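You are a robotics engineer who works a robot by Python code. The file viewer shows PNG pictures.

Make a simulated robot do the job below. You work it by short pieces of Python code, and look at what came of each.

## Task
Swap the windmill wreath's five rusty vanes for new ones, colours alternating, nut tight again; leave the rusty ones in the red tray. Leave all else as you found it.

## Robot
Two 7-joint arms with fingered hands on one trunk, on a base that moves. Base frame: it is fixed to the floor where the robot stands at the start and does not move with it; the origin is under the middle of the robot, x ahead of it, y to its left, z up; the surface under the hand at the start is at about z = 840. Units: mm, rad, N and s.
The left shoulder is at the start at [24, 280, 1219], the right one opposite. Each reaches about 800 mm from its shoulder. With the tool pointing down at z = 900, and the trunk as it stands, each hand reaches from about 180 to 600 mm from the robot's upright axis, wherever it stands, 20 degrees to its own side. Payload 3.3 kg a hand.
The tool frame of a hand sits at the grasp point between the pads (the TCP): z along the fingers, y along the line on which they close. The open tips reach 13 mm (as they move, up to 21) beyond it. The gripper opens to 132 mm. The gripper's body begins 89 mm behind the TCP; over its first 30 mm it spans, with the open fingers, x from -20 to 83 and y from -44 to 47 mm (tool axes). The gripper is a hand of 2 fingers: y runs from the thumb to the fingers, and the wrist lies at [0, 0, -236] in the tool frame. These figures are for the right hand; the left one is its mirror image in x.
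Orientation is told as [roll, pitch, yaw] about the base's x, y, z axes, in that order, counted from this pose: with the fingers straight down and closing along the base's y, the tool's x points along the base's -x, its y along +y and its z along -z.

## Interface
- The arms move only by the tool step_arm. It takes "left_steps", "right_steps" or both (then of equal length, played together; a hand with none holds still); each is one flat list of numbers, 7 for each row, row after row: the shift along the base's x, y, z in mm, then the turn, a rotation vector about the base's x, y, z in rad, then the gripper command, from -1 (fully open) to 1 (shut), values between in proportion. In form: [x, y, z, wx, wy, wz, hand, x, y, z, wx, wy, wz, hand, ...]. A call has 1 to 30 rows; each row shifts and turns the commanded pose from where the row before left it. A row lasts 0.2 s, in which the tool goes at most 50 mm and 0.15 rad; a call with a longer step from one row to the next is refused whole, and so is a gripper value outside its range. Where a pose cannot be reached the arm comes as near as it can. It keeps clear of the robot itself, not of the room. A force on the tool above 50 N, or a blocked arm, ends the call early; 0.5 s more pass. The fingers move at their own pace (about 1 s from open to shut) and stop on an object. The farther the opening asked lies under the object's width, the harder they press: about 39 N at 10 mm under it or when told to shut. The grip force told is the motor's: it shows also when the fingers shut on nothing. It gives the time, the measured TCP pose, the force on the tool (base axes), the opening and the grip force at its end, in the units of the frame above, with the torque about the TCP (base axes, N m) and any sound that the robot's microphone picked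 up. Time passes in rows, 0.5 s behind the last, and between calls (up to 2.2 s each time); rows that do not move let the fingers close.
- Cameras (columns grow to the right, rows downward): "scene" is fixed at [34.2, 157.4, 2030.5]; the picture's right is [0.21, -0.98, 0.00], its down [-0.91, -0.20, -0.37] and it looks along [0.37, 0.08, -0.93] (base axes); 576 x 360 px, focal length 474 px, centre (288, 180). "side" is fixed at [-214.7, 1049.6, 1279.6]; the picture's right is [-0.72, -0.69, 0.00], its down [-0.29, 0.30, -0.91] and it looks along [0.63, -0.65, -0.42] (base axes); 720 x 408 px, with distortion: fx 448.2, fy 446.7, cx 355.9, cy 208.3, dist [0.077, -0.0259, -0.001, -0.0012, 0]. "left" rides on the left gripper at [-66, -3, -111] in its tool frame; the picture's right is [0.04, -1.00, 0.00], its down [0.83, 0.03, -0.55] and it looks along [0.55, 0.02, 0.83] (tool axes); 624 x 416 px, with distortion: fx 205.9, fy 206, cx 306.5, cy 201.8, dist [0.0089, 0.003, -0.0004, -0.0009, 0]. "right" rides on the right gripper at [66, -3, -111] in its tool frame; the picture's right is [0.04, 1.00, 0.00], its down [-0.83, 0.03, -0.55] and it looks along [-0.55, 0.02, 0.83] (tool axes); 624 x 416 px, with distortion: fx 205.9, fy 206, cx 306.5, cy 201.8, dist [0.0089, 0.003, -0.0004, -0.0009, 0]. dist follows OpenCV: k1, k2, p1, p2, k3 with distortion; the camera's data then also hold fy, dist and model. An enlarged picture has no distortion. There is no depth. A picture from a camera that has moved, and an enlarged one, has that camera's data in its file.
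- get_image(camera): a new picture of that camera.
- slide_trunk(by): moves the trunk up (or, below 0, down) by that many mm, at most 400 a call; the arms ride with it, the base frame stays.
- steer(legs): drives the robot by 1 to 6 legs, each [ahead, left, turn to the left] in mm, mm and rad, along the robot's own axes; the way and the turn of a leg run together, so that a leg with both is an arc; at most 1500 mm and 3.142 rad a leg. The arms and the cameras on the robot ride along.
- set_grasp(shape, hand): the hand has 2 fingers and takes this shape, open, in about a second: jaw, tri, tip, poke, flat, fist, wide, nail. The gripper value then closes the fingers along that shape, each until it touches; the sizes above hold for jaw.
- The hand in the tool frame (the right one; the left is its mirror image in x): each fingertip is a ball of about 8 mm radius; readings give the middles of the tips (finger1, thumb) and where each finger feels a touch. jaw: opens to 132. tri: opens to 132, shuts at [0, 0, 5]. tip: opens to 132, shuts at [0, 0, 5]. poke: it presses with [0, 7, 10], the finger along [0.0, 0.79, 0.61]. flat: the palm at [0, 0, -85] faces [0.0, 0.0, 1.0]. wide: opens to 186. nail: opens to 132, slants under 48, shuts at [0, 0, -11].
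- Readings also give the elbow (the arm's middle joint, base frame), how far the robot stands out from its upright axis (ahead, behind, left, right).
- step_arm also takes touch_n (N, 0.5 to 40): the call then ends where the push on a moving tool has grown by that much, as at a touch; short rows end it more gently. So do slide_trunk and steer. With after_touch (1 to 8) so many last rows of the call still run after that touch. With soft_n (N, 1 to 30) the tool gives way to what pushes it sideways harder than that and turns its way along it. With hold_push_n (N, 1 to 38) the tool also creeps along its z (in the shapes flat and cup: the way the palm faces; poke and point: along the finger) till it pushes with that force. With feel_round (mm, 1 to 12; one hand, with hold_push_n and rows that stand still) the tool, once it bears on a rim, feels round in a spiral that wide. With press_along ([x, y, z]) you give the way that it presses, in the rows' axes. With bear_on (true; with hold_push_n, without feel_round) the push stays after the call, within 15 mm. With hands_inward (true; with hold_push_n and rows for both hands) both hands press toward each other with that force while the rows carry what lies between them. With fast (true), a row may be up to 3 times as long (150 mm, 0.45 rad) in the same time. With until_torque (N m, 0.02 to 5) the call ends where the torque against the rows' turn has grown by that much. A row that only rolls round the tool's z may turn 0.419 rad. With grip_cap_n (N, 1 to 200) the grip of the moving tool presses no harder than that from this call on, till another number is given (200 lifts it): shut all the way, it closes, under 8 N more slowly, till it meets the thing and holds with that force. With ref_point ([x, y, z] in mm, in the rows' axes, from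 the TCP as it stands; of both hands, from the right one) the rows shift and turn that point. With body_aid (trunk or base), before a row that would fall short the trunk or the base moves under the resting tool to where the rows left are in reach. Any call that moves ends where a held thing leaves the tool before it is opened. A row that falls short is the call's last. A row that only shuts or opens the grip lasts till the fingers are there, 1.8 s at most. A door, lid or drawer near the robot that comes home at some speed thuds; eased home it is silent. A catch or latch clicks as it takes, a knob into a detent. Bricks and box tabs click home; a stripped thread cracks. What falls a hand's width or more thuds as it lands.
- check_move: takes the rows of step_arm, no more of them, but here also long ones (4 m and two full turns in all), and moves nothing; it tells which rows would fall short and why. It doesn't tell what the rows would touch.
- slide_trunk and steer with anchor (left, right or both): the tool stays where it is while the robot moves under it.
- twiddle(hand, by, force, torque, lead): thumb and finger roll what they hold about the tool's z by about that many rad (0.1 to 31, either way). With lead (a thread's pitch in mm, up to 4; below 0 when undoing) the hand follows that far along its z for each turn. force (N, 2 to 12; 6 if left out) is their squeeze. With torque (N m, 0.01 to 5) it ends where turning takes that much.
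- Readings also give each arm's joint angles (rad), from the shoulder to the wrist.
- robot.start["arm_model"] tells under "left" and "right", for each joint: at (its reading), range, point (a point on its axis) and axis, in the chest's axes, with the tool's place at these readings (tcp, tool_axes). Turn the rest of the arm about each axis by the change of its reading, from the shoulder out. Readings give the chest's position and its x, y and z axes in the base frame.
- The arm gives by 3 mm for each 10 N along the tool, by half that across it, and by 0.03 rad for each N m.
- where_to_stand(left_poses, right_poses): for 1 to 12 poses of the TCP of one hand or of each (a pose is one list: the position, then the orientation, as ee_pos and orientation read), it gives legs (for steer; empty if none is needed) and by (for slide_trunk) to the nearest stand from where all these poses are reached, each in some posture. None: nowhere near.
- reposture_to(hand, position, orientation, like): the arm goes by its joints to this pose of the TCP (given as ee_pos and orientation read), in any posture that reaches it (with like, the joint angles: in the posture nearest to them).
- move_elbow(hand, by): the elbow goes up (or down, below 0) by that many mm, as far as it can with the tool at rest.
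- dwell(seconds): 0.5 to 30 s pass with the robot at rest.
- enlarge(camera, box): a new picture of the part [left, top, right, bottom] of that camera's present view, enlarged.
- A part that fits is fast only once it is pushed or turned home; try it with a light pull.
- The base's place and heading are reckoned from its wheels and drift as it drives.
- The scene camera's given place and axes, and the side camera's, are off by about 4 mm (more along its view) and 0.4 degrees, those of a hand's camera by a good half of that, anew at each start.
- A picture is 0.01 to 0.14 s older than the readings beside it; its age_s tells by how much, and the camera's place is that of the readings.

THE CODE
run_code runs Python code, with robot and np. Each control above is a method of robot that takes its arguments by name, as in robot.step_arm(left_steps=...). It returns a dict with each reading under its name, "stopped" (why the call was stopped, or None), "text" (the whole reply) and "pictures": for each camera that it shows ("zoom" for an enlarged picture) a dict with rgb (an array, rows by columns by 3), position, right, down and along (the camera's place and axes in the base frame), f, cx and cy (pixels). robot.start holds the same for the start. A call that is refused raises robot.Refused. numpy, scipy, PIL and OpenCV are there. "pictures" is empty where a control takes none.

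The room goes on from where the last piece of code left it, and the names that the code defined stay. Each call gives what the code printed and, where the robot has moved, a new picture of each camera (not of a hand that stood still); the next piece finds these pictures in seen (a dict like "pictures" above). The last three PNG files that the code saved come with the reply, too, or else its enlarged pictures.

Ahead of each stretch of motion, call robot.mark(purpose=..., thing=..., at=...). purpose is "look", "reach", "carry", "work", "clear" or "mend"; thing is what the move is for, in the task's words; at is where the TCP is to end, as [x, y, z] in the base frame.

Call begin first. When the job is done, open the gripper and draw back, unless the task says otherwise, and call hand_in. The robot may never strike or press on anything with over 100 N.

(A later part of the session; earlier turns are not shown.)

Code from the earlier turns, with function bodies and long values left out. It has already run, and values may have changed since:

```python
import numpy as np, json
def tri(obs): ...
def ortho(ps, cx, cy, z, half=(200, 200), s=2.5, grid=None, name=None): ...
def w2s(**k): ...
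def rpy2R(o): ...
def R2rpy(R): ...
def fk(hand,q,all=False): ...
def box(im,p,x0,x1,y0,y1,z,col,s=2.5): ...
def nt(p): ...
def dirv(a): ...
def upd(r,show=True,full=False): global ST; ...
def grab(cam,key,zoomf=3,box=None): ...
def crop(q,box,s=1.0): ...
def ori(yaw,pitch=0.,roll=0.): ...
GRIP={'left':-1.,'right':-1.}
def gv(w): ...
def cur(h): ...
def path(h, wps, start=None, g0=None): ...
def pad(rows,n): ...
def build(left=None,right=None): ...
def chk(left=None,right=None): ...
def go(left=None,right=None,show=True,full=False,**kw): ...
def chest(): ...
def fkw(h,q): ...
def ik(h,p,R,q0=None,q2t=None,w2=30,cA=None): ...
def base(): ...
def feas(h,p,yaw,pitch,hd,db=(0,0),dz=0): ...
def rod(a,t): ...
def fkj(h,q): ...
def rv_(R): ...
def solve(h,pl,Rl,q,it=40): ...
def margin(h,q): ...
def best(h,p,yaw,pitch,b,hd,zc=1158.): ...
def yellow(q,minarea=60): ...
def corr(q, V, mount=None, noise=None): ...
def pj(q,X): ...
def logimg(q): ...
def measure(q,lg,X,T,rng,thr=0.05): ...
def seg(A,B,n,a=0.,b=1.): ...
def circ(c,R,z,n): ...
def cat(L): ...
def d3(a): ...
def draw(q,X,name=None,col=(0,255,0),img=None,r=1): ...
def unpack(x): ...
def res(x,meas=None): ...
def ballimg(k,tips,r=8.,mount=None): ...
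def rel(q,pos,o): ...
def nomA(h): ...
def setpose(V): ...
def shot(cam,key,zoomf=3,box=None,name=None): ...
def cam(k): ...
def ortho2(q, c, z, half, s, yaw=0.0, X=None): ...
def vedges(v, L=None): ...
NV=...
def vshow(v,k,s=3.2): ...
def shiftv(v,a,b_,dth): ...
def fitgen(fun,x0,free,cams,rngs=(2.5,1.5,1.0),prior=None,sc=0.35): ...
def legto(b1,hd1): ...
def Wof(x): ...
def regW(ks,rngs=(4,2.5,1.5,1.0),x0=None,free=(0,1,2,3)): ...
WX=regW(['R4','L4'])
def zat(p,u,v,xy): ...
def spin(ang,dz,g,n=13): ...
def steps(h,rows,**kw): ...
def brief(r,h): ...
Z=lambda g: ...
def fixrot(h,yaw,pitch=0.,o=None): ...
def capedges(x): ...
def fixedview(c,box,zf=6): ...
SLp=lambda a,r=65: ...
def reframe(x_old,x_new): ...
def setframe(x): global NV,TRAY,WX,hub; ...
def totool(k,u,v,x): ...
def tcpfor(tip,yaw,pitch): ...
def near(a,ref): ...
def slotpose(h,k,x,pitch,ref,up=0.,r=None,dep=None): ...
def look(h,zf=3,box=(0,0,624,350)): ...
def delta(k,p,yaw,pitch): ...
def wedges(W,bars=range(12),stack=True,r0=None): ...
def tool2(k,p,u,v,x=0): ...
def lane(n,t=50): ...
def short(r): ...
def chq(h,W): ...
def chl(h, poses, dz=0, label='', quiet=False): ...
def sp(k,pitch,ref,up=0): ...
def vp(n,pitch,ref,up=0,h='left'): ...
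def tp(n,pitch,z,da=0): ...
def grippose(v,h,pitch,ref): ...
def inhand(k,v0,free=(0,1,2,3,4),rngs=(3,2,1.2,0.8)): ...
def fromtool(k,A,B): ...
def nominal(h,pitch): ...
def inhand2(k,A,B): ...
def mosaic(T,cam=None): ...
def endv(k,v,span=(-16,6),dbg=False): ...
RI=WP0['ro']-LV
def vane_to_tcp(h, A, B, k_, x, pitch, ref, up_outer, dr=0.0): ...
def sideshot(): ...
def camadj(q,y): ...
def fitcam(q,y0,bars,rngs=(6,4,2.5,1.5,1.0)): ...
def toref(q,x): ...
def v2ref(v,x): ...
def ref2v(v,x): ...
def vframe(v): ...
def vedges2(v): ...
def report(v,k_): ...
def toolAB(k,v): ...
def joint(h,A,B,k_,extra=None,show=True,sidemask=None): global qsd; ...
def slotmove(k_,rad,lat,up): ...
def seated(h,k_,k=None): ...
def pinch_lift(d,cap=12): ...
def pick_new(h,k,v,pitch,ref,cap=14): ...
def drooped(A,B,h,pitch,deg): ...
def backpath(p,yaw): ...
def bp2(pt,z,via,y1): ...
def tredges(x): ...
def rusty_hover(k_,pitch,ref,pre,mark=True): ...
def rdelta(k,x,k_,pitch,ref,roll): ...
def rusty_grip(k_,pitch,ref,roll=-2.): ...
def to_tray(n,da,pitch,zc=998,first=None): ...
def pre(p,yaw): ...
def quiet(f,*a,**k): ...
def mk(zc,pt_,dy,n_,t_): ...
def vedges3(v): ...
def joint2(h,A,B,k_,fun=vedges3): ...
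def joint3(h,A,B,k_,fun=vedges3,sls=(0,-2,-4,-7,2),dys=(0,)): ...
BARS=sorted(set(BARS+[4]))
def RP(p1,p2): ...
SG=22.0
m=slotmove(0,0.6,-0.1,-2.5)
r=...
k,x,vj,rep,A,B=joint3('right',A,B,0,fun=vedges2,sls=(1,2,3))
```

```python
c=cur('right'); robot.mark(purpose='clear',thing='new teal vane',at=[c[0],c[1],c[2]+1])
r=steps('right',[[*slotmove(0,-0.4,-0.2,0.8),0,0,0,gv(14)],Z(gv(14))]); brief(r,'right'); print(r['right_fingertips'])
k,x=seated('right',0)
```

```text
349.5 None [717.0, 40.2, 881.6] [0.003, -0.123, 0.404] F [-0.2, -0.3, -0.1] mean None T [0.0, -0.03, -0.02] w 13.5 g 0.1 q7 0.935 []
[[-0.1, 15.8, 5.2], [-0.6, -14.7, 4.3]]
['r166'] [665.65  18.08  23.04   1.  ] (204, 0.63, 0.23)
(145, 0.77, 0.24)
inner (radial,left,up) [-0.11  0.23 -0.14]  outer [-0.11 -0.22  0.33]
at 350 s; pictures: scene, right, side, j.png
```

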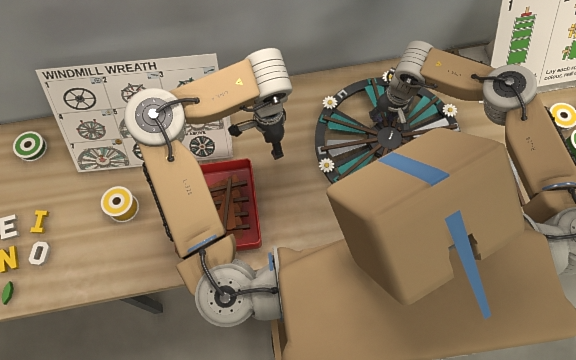

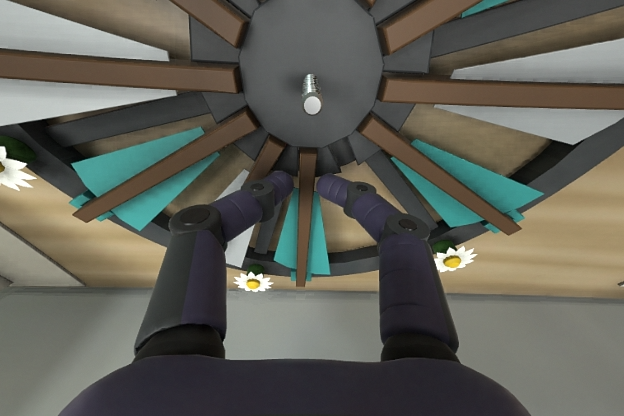

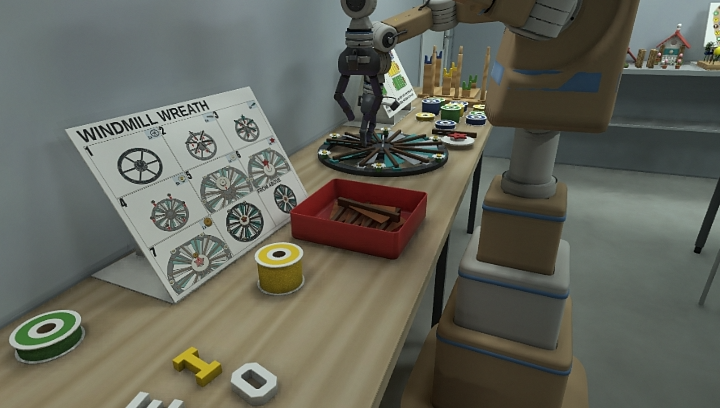

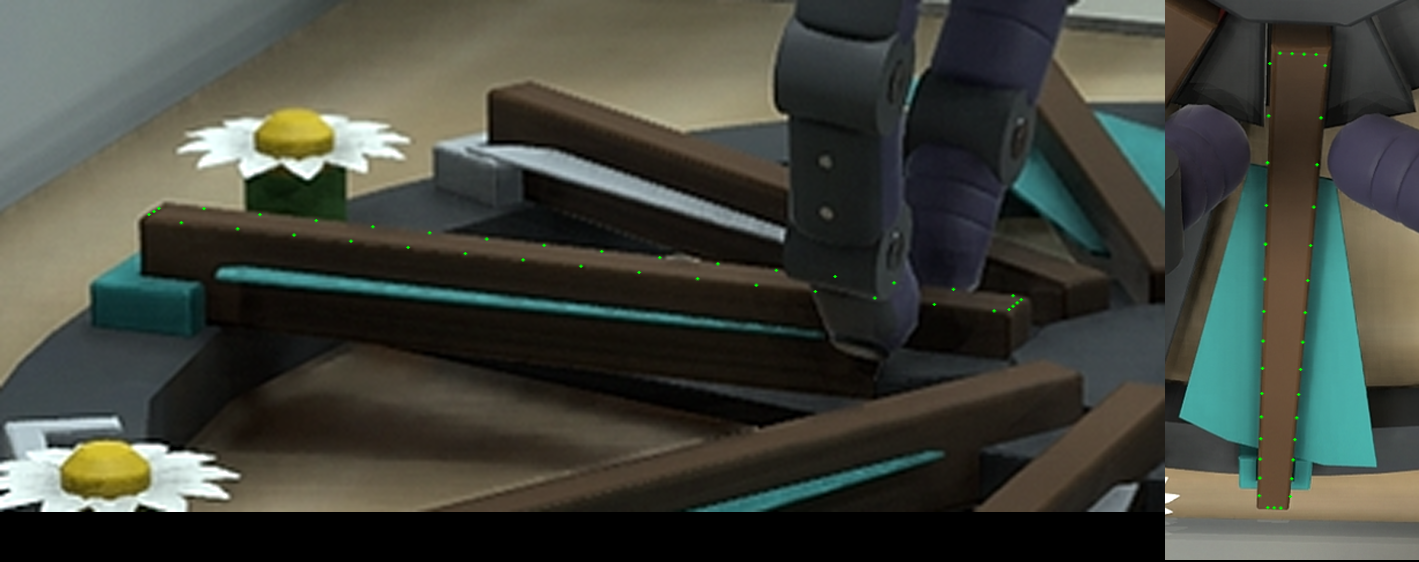

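```python
BARS=sorted(set(BARS+[0]))
PT=-5
g3,yg=grippose(NV['G3'],'right',PT,22); s1,y1_=slotpose('right',1,WX,PT,52,r=RI+SG)
Rw=[dict(d=[0,0,16],v=16),dict(d=[-2,-14,36],v=38,g=gv(22)),dict(p=g3+[15,45,75],yaw=yg,pitch=PT,v=46),dict(p=g3+[1,3,34],v=36),dict(p=g3+[0,0,14],v=12)]
ok=chq('right',Rw+[dict(p=g3-[0,0,3])]); ok2=chl('right',[[*(g3+[0,0,60]),yg,PT],[*g3,yg,PT],[*(g3+[10,20,70]),yg,PT],[640,-180,958,35,PT],[*(s1+[0,0,75]),y1_,PT],[*(s1+[2,2,3]),y1_,PT]])
if ok and ok2:
    c=cur('right'); robot.mark(purpose='clear',thing='new teal vane',at=[c[0]-2,c[1]-14,c[2]+52])
    r=go(right=Rw[:2],show=False)
    robot.mark(purpose='reach',thing='new grey vane',at=list(g3))
    r=go(right=Rw[2:]); print(r['right_fingertips'],r['right_joint angles'])
    k=look('right'); q=cam(k); v,i=fitgen(vedges,NV['G3'],(0,1,2),[q],(4,3,2),prior=[6,6,4]); print(v,i)
    res_=[]
    for dz in(-2,0,2):
        v0=np.array(v); v0[3]+=dz; v0[:2]-=dz*1.0*dirv(v[2]); v_,i=fitgen(vedges2,v0,(0,1,2,3),[q],(2.5,1.6,1.1,0.8),prior=[6,6,4,4]); res_.append((i[0]*i[1],v_)); print(v_,i)
    v_=max(res_,key=lambda t:t[0])[1]
    o=crop(q,[600,350,1300,1000],1.0); draw(o,vedges2(v_)[0],'t.png')
    pg,yw=grippose(v_,'right',PT,22); print(delta(k,pg,yw,PT))
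```

```text
16 every row is in reach
 0 6 row is in reach
t 353.5 stopped: None
  left [495.0, 302.0, 1041.4] [0.0, -0.003, 2.206] F [0.3, -0.1, 0.3] T [0.0, -0.04, 0.01] w 20.7 g 0.2
  right [571.3, -345.2, 871.5] [0.003, -0.082, 0.396] F [-0.4, 0.3, -0.7] T [-0.01, 0.03, -0.02] w 21.7 g 0.0
[[-0.9, 19.3, 4.7], [-1.2, -20.3, 4.8]] [1.593, 1.546, -2.065, 2.183, -1.087, -0.314, 0.522]
[ 551.77 -350.98   22.55  860.5     0.  ] (74, 0.7, 0.2)
[ 552.44 -350.69   22.5   859.67    0.  ] (92, 0.83, 0.08)
[ 552.44 -350.69   22.5   859.68    0.  ] (92, 0.83, 0.08)
[ 552.43 -350.69   22.5   859.68    0.  ] (92, 0.83, 0.08)
(array([  0.71,   1.94, -13.61]), array([-0.  , -0.01, -0.  ]))
at 353 s; pictures: scene, right, side, t.png
```

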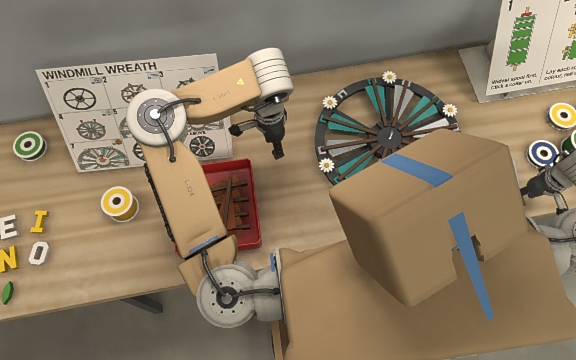

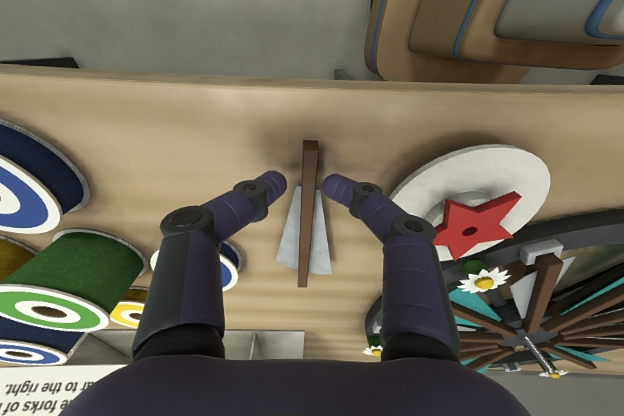

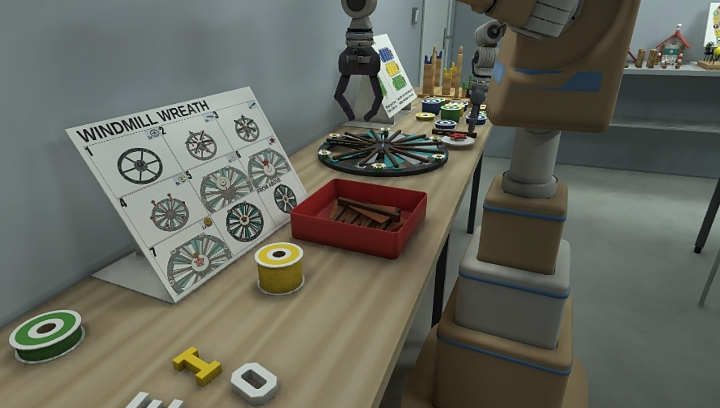

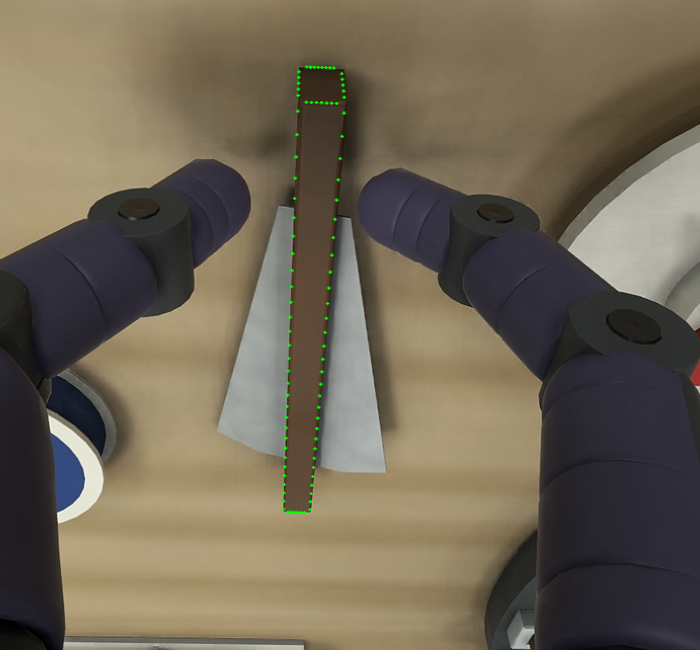

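```python
d,rv=delta(k,pg,yw,PT); d=d+0.6*d3(yw+90)+[0,0,0.2]; g=GRIP['right']
r=steps('right',[[d[0]*.8,d[1]*.8,d[2]*0.3,*rv,g],[d[0]*.2,d[1]*.2,d[2]*0.4,0,0,0,g],[0,0,d[2]*0.3,0,0,0,g],Z(g),Z(1),Z(1),Z(1),Z(1)],grip_cap_n=14); brief(r,'right'); print(r['right_fingertips'],r.get('right_touch'))
k=look('right'); q=cam(k); v2,i=fitgen(vedges2,v_,(0,1,2,3),[q],(3,2,1.2,0.8),prior=[6,6,4,4]); print(v2,i,toolAB(k,v2))
if r['right_grip_force']>11:
    robot.mark(purpose='carry',thing='new grey vane',at=list(s1+[0,0,8]))
    r=steps('right',[[0,0,4,0,0,0,1],[1,1,12,0,0,0,1],[3,4,22,0,0,0,1],[6,12,28,0,0,0,1]]); brief(r,'right'); print(r['right_fingertips'],r.get('right_touch'),r['right_joint angles'])
A,B=nominal('right',PT); A,B=drooped(A,B,'right',PT,4)
k=look('right'); v=fromtool(k,A,B); s=endv(k,v,(-20,3)); print(s)
if s is not None: v[4]=s
v,i=fitgen(vedges2,v,range(5),[cam(k)],(3,2,1.2,0.8),prior=[5,5,5,1.0,8]); print(v,i); A,B=toolAB(k,v); print(A,B)
o=crop(cam(k),[700,330,1150,950],1.2); draw(o,vedges2(v)[0],'t.png')
```

```text
356.8 None [572.3, -340.5, 857.3] [-0.008, -0.091, 0.398] F [-0.4, -0.3, 0.0] mean [-0.15, 0.01, 0.03] T [0.01, 0.01, 0.0] w 6.0 g 13.7 q7 0.525 []
[[0.3, 11.2, 5.6], [-0.1, -10.0, 4.0]] [[-0.4, 5.7, 5.1], [-0.4, -4.5, 3.6]]
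[ 553.38 -348.45   22.04  860.23    0.  ] (91, 0.85, 0.13) (array([21.51,  0.18, -4.28]), array([-132.85,   -1.47,    9.66]))
358.1 None [581.9, -322.7, 923.0] [-0.008, -0.091, 0.396] F [0.9, -1.1, -0.1] mean None T [0.0, 0.03, -0.01] w 6.0 g 14.1 q7 0.728 []
[[0.3, 11.2, 5.6], [0.3, -8.7, 3.6]] [[0.3, 6.4, 6.0], [0.1, -3.8, 4.0]] [1.7, 1.51, -1.915, 2.297, -1.332, -0.213, 0.728]
-3.599999999999767
[ 561.63 -332.12   22.11  929.09   -3.9 ] (91, 0.95, 0.2)
[21.5   0.32 -8.08] [-131.48   -0.83   16.84]
at 358 s; pictures: scene, right, side, t.png
```

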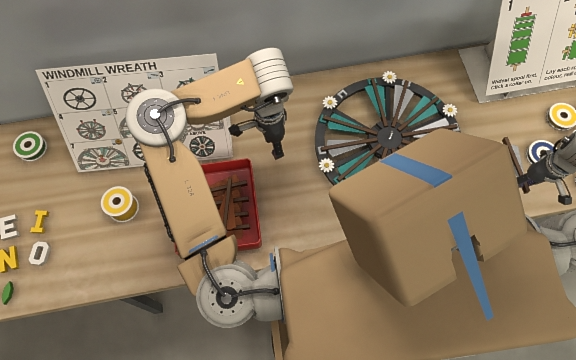

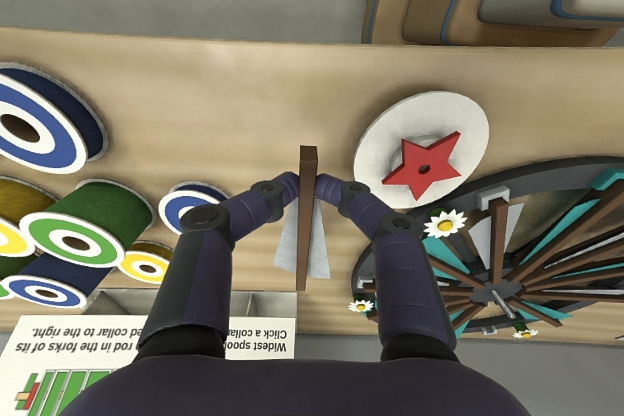

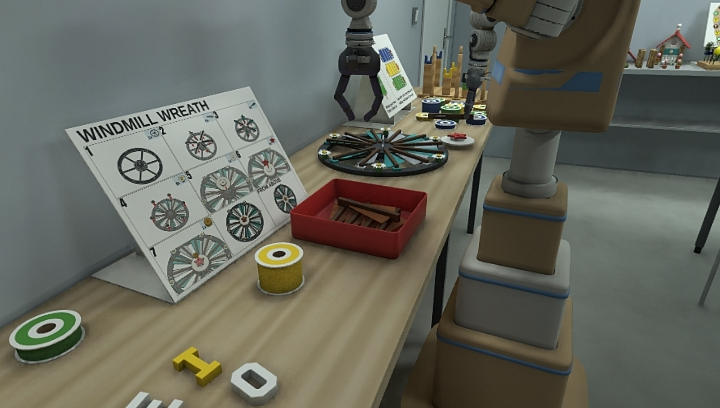

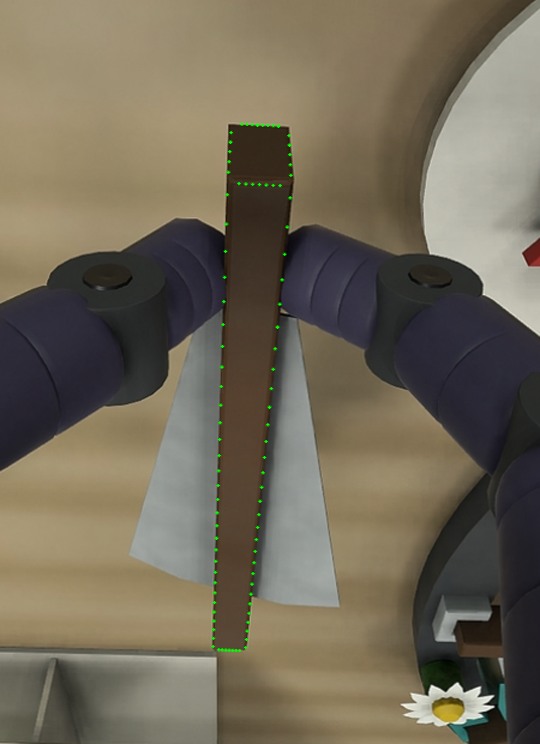

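```python
A=np.array([21.2,0.1,-5.6]); B=A+155*np.array([-np.cos(np.radians(10.5)),-0.007,np.sin(np.radians(10.5))])
ph,yh=vane_to_tcp('right',A,B,1,WX,PT,52,24,dr=-2.0); print(ph,yh)
Rw=[dict(p=[606,-250,956],yaw=28,v=28),dict(p=[*(ph[:2]+[-8,-28]),954],yaw=yh-2,v=32,w=.12),dict(p=ph+[0,0,22],yaw=yh,v=20,w=.1),dict(p=ph,v=11)]
if chq('right',Rw):
    r=go(right=Rw); print(r['right_fingertips'],r.get('right_touch'),r['right_joint angles'])
    k,x,vj,rep,A,B=joint3('right',A,B,1,fun=vedges2,sls=(1.5,0,-1.5,-3,-6))
```

```text
[700.26  64.45 910.17] 53.33735660520089
17 every row is in reach
t 362.6 stopped: None
  left [494.7, 303.7, 1040.6] [0.0, -0.001, 2.206] F [-0.3, -0.7, -0.3] T [-0.01, 0.0, -0.02] w 20.7 g 0.0
  right [701.7, 63.3, 911.2] [-0.005, -0.087, 0.929] F [-0.3, 0.3, -0.6] T [0.01, 0.0, -0.02] w 6.0 g 13.7
[[0.3, 11.2, 5.6], [0.3, -8.7, 3.6]] [[0.1, 5.2, 3.7], [-0.7, -4.0, 3.3]] [1.649, 0.026, -2.035, 1.026, -1.121, 0.244, 0.494]
['r170'] [666.85  19.33  23.07   0.32] (255, 0.55, 0.38)
[(96, np.float64(-5.6)), (96, np.float64(-5.6)), (88, np.float64(-7.4)), (81, np.float64(-10.2)), (80, np.float64(-7.8))]
[687.97  43.    51.95 916.03  -5.62] (174, 0.55, 0.26)
inner (radial,left,up) [-1.4  -0.74 41.  ]  outer [-2.15 -1.7  25.8 ]
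in hand [20.51  0.54 -6.8 ] [-131.78   -0.8    22.01]
at 363 s; pictures: scene, right, side, j.png
```

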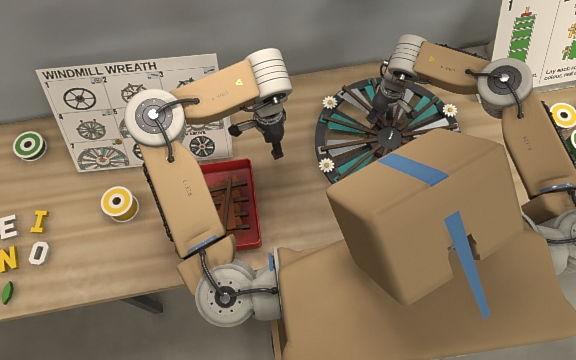

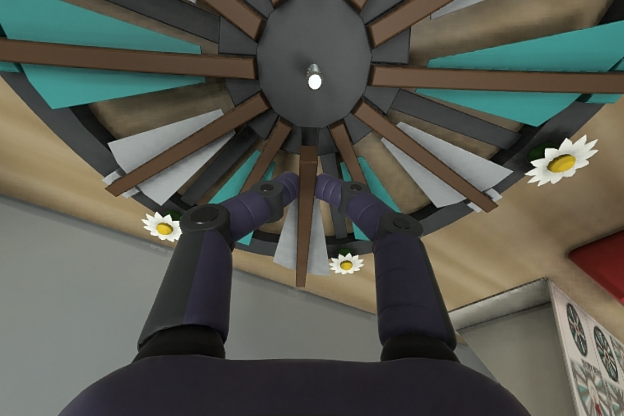

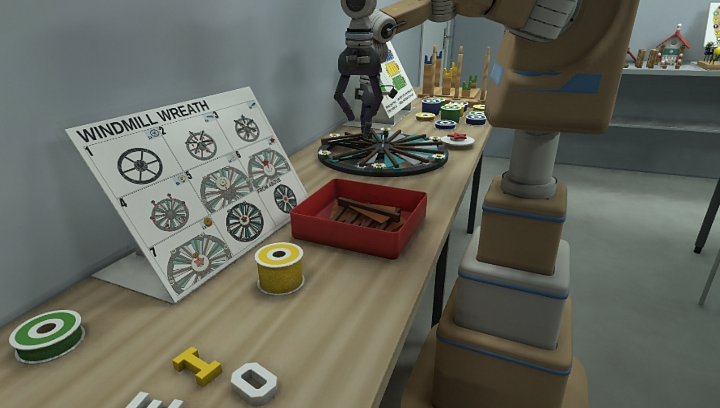

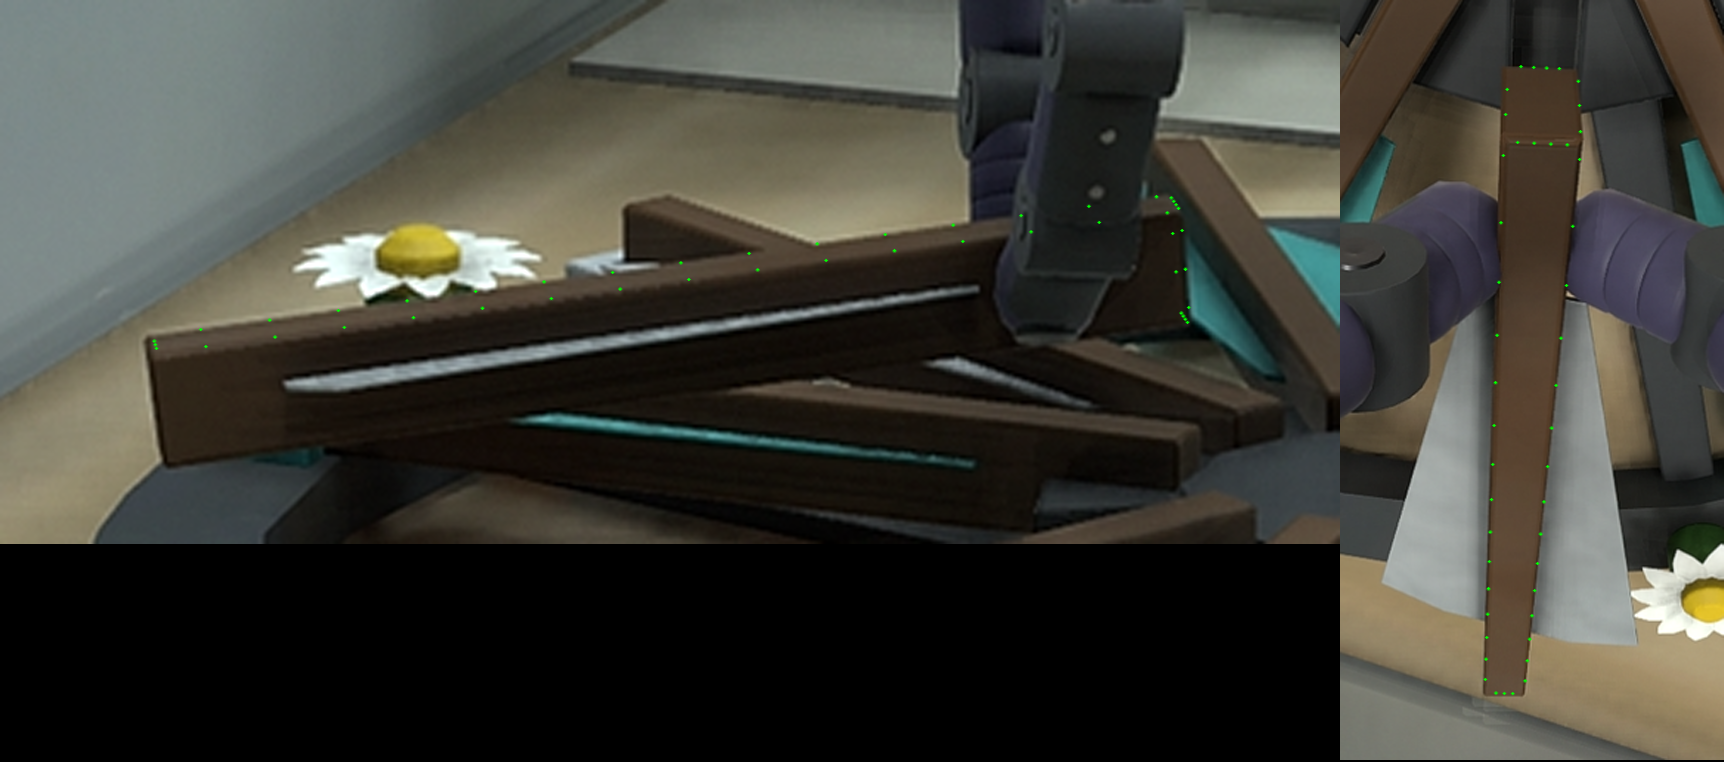

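```python
m=np.array(slotmove(1,-0.8,0.87,0))
r=steps('right',[[*(m*.7+[0,0,-7]),0,0,0.006,1],[*(m*.3+[0,0,-6]),0,0,0,1],[0,0,-3.5,0,0,0,1]]); brief(r,'right'); print(r['right_fingertips'])
k,x,vj,rep,A,B=joint3('right',A,B,1,fun=vedges2,sls=(0,-1))
```

```text
363.5 None [700.6, 62.6, 894.8] [-0.005, -0.087, 0.929] F [-0.1, -0.3, 0.0] mean None T [-0.04, 0.0, 0.0] w 6.0 g 14.2 q7 0.48 []
[[0.3, 11.2, 5.6], [0.3, -8.7, 3.6]]
['r171'] [664.01  19.4   22.86  -0.58] (226, 0.6, 0.29)
[(102, np.float64(-5.7)), (102, np.float64(-5.7))]
[686.97  42.36  51.97 900.16  -5.74] (175, 0.58, 0.29)
inner (radial,left,up) [-2.56 -0.34 25.12]  outer [-3.34 -1.21  9.61]
in hand [20.77  0.55 -7.08] [-131.54   -1.     21.64]
at 364 s; pictures: scene, right, side, j.png
```

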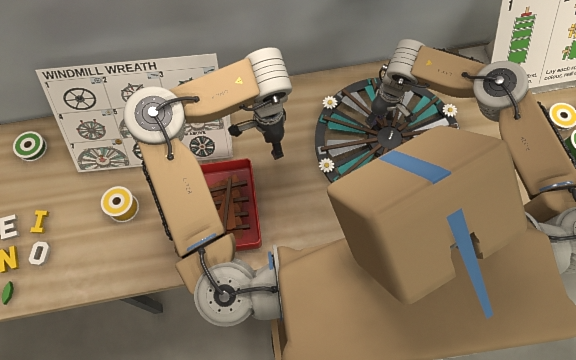

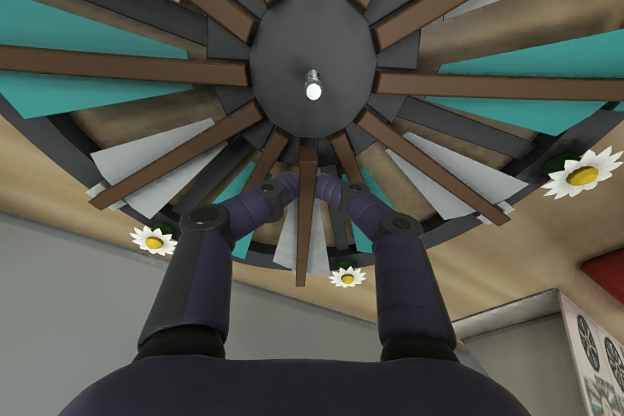

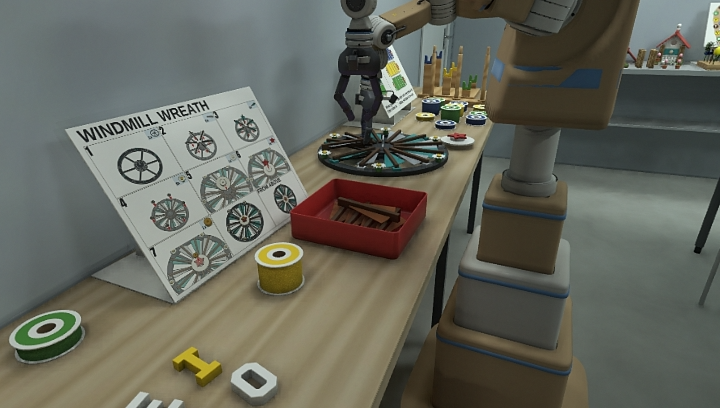

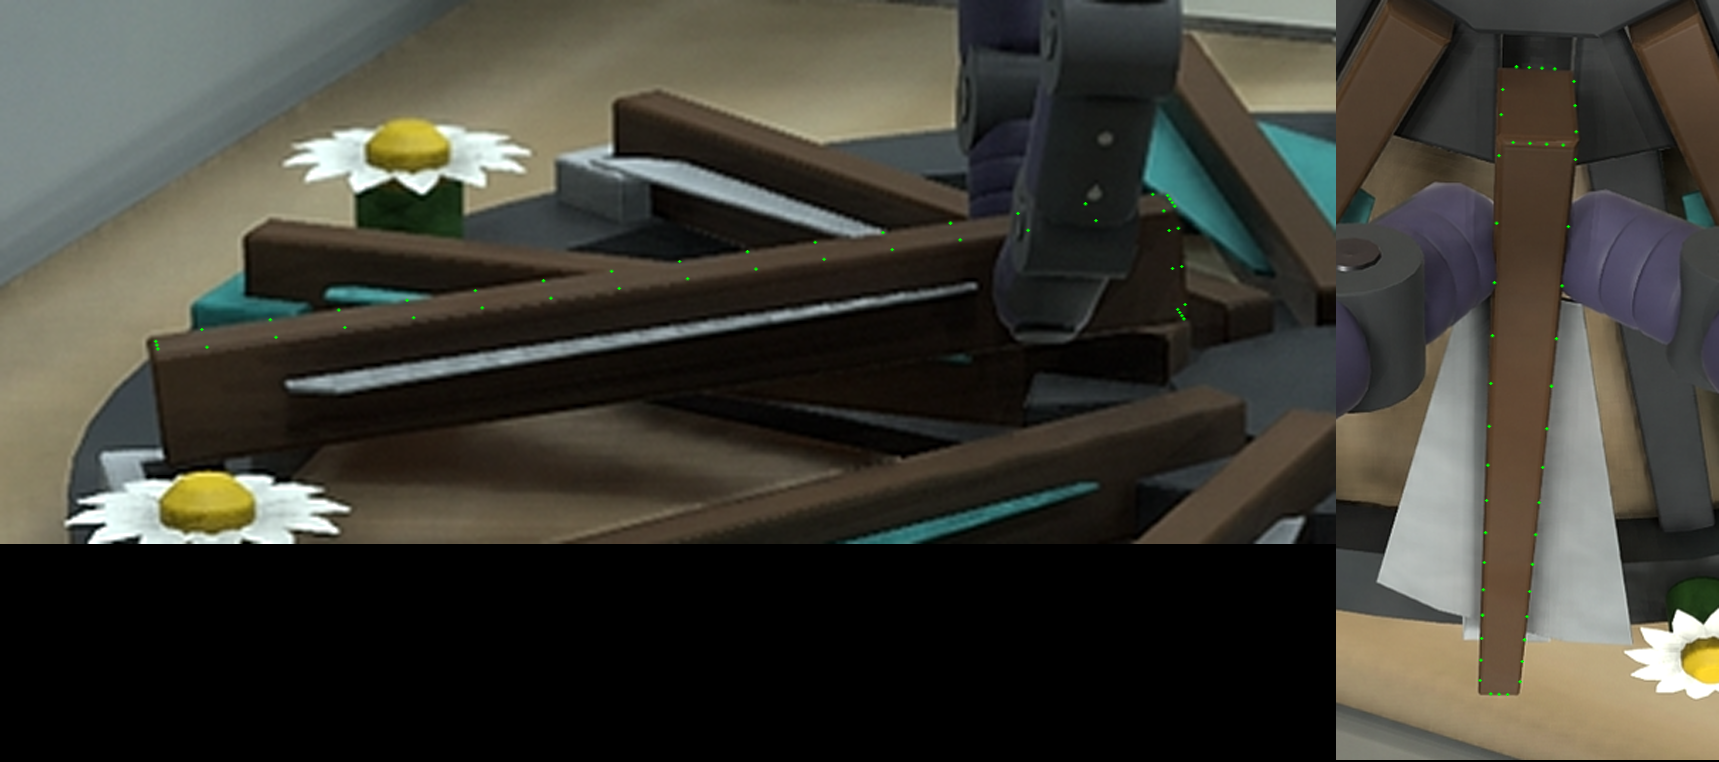

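```python
r=steps('right',[[*slotmove(1,0.4,0.7,-1.2),0,0,0.002,1],Z(1),[0,0,-3,0,0,0,1],[0,0,-3,0,0,0,1],[0,0,-3,0,0,0,1]],touch_n=3); brief(r,'right'); print(r['right_fingertips'])
k,x,vj,rep,A,B=joint3('right',A,B,1,fun=vedges2,sls=(0,1,2.5))
```

```text
365.0 None [700.2, 63.8, 883.5] [-0.004, -0.087, 0.936] F [0.7, -0.4, -0.4] mean None T [0.02, 0.0, 0.03] w 6.0 g 13.7 q7 0.457 []
[[0.3, 11.2, 5.6], [0.3, -8.7, 3.6]]
['r172'] [664.67  19.27  23.02   1.46] (231, 0.59, 0.34)
[(115, np.float64(-5.0)), (112, np.float64(-5.1)), (106, np.float64(-5.7))]
[687.12  42.83  52.5  892.23  -5.01] (156, 0.74, 0.17)
inner (radial,left,up) [-1.87 -0.19 17.17]  outer [-2.46  0.35  3.65]
in hand [21.67  0.35 -9.68] [-131.     -1.07   17.07]
at 365 s; pictures: scene, right, side, j.png
```

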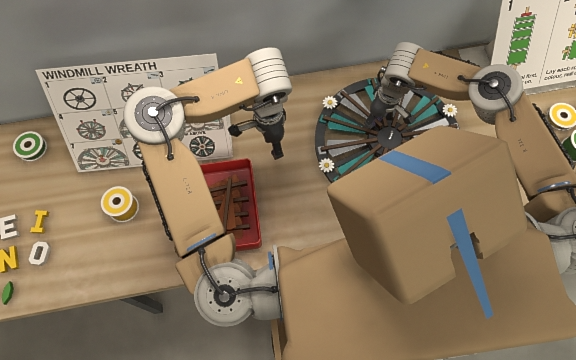

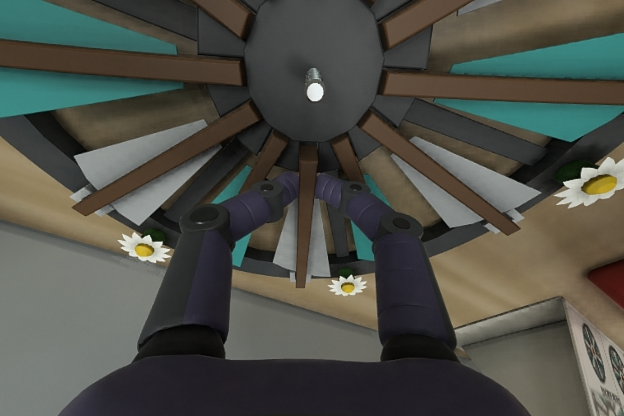

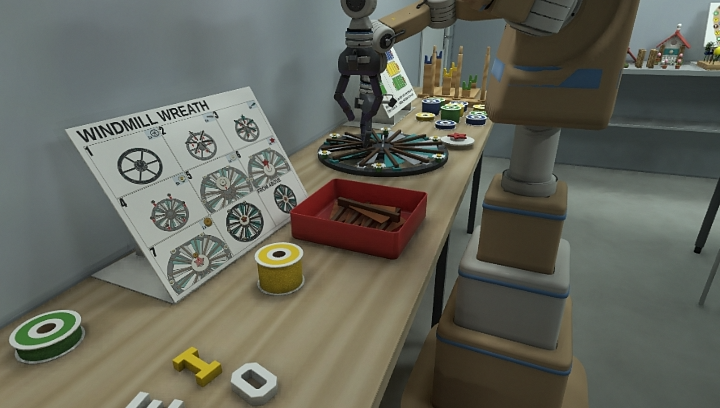

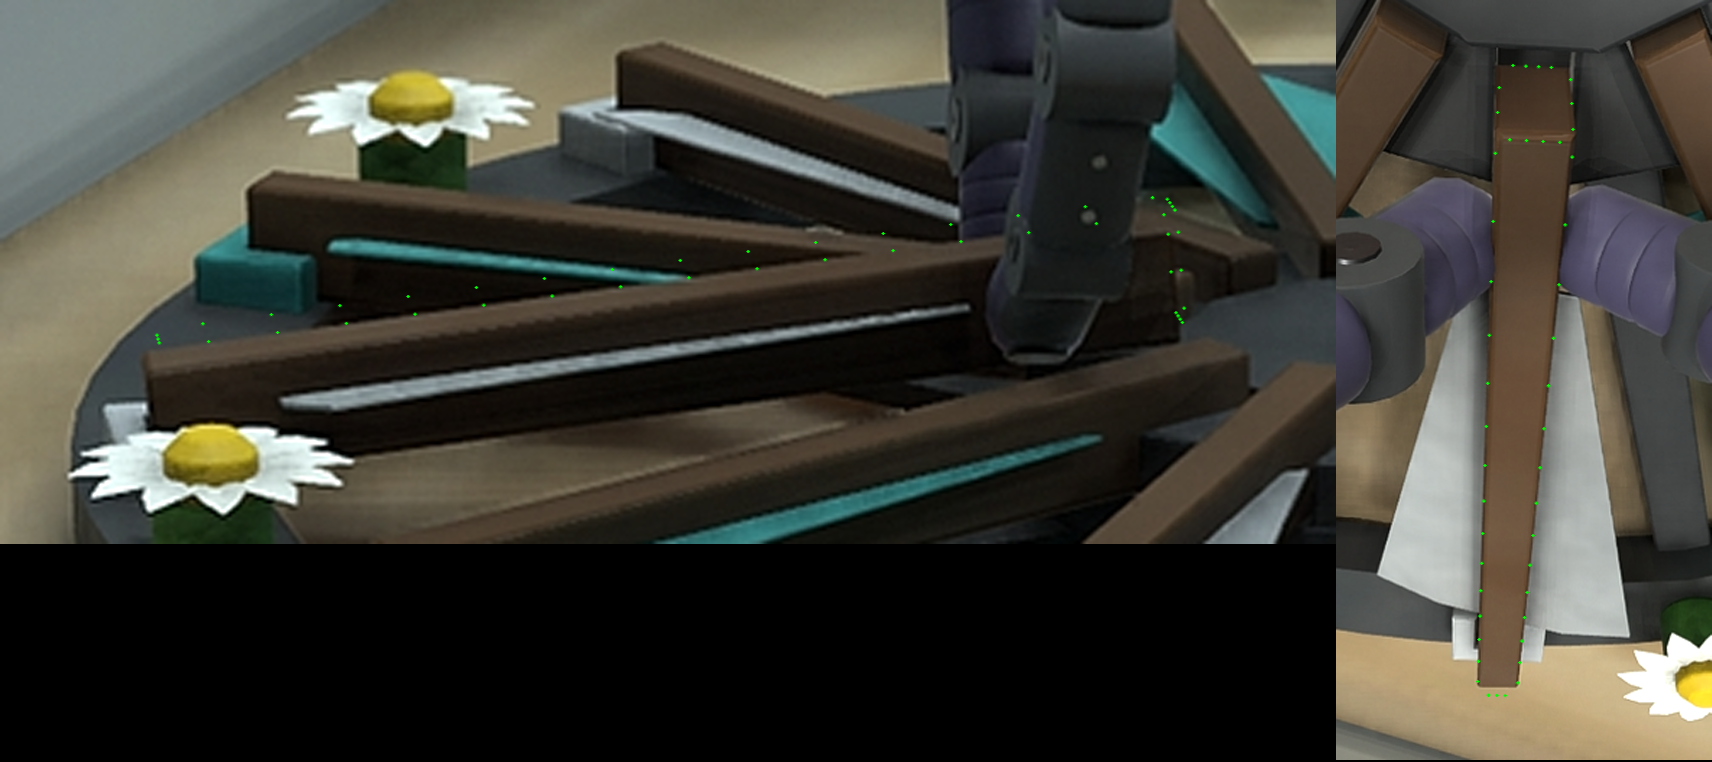

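```python
r=steps('right',[[*slotmove(1,0,0.2,-1.5),0,0,0,1],[0,0,-1.3,0,0,0,1],[0,0,-1.1,0,0,0,1],[0,0,-1.0,0,0,0,1]],touch_n=3.5); brief(r,'right'); print(r['right_fingertips'],r.get('right_touch'))
A=np.array([21.2,0.4,-5.4]); B=A+155*np.array([-np.cos(np.radians(8.2)),-0.009,np.sin(np.radians(8.2))])
k,x,vj,rep,A,B=joint3('right',A,B,1,fun=vedges2,sls=(-1,0,1))
```

```text
366.7 stopped in row 4 (right hand): the force on the tool changed by as much as was asked; the commanded pose now lies on the row's line, as far along as the tool got [700.1, 65.2, 881.7] [-0.004, -0.087, 0.936] F [0.4, 1.4, 0.2] mean None T [0.05, 0.0, -0.02] w 5.5 g 13.9 q7 0.459 []
[[0.3, 11.2, 5.6], [-0.1, -9.3, 4.9]] [[0.2, 5.6, 5.2], [-0.3, -3.4, 5.2]]
['r173'] [664.69  18.39  22.92   0.42] (212, 0.6, 0.31)
[(112, np.float64(-3.4)), (112, np.float64(-3.4)), (112, np.float64(-3.4))]
[686.69  43.3   52.46 884.63  -3.39] (181, 0.62, 0.24)
inner (radial,left,up) [-1.25  0.44  9.54]  outer [-1.52  0.88  0.37]
in hand [21.46  0.47 -5.72] [-131.9    -1.38   16.69]
at 367 s; pictures: scene, right, side, j.png
```

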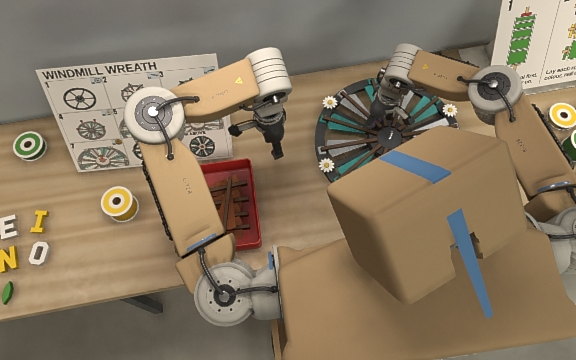

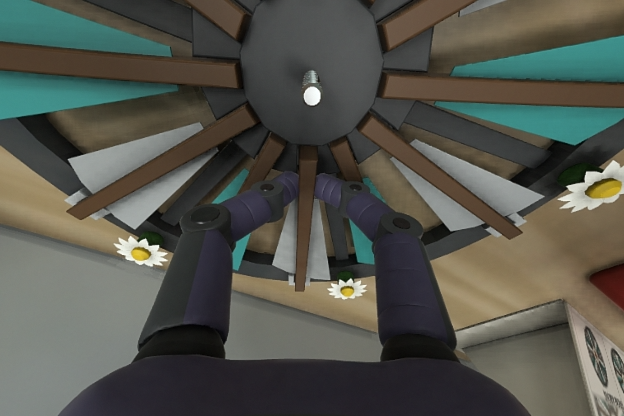

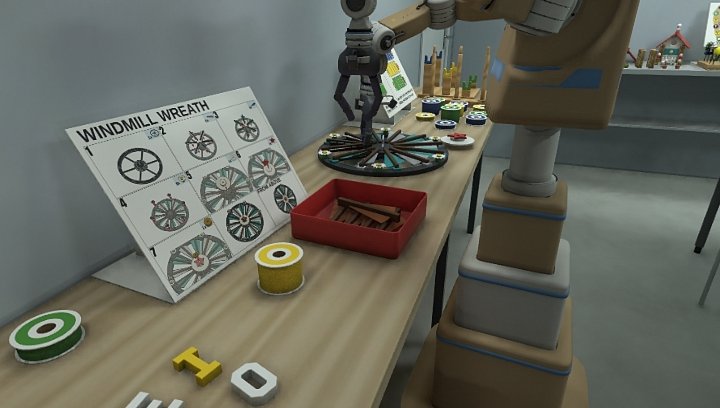

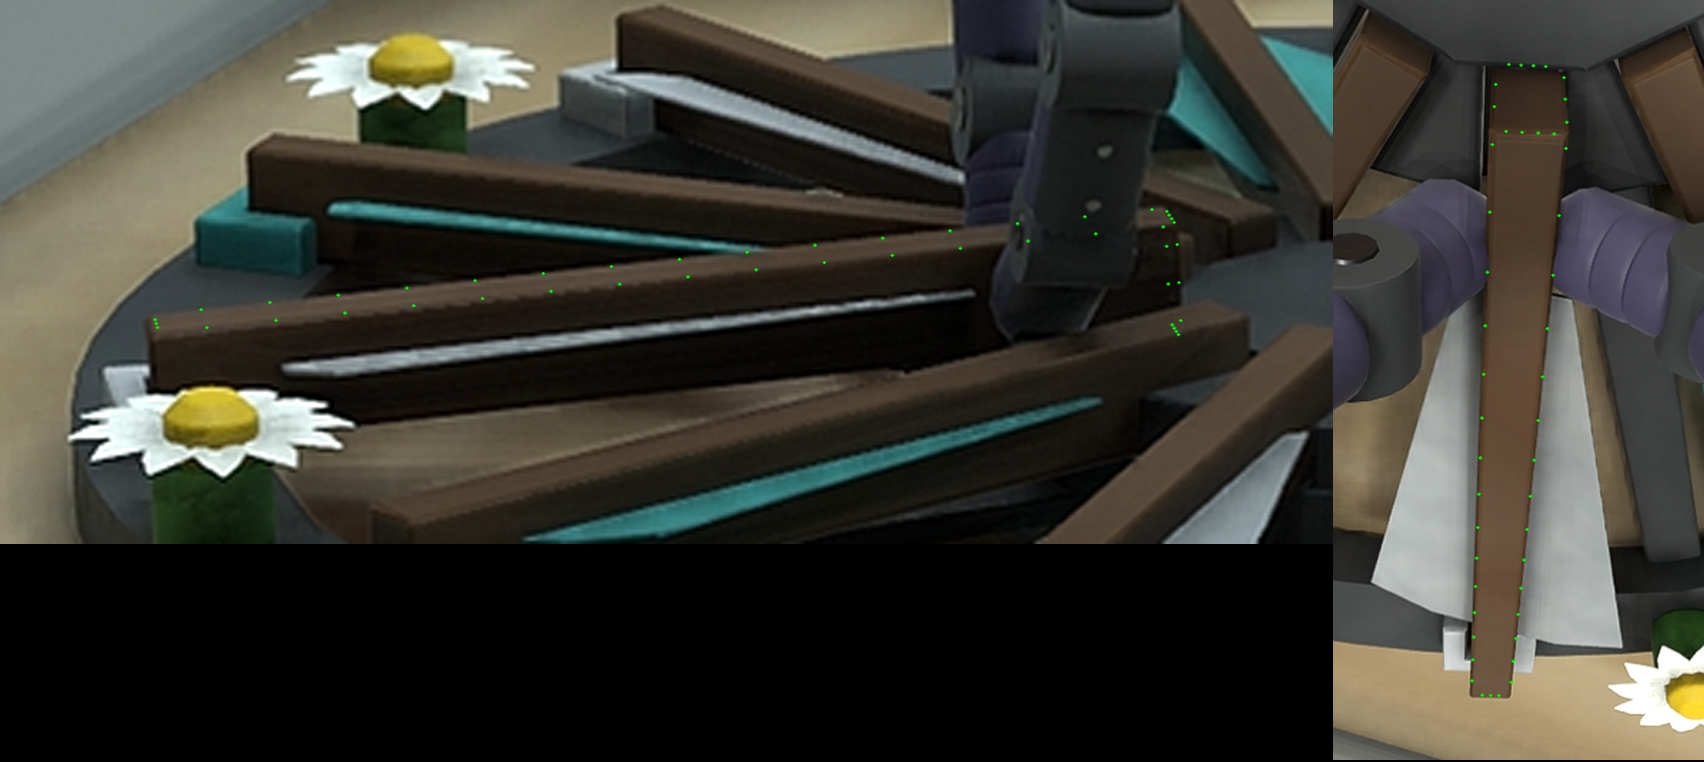

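```python
c=cur('right'); robot.mark(purpose='clear',thing='new grey vane',at=[c[0],c[1],c[2]+1])
r=steps('right',[[*slotmove(1,0,-0.3,0.8),0,0,0,gv(14)],Z(gv(14))]); brief(r,'right'); print(r['right_fingertips'])
k,x=seated('right',1)
```

```text
367.9 None [699.8, 64.1, 881.0] [-0.004, -0.087, 0.936] F [-0.1, -0.1, 0.4] mean None T [0.01, -0.01, -0.04] w 13.0 g 0.0 q7 0.457 []
[[-1.3, 15.6, 5.0], [0.5, -15.5, 5.5]]
['r174'] [666.14  19.89  23.     0.3 ] (222, 0.61, 0.31)
(146, 0.66, 0.2)
inner (radial,left,up) [-0.89 -0.39  0.2 ]  outer [-0.9   0.99  0.32]
at 368 s; pictures: scene, right, side, j.png
```

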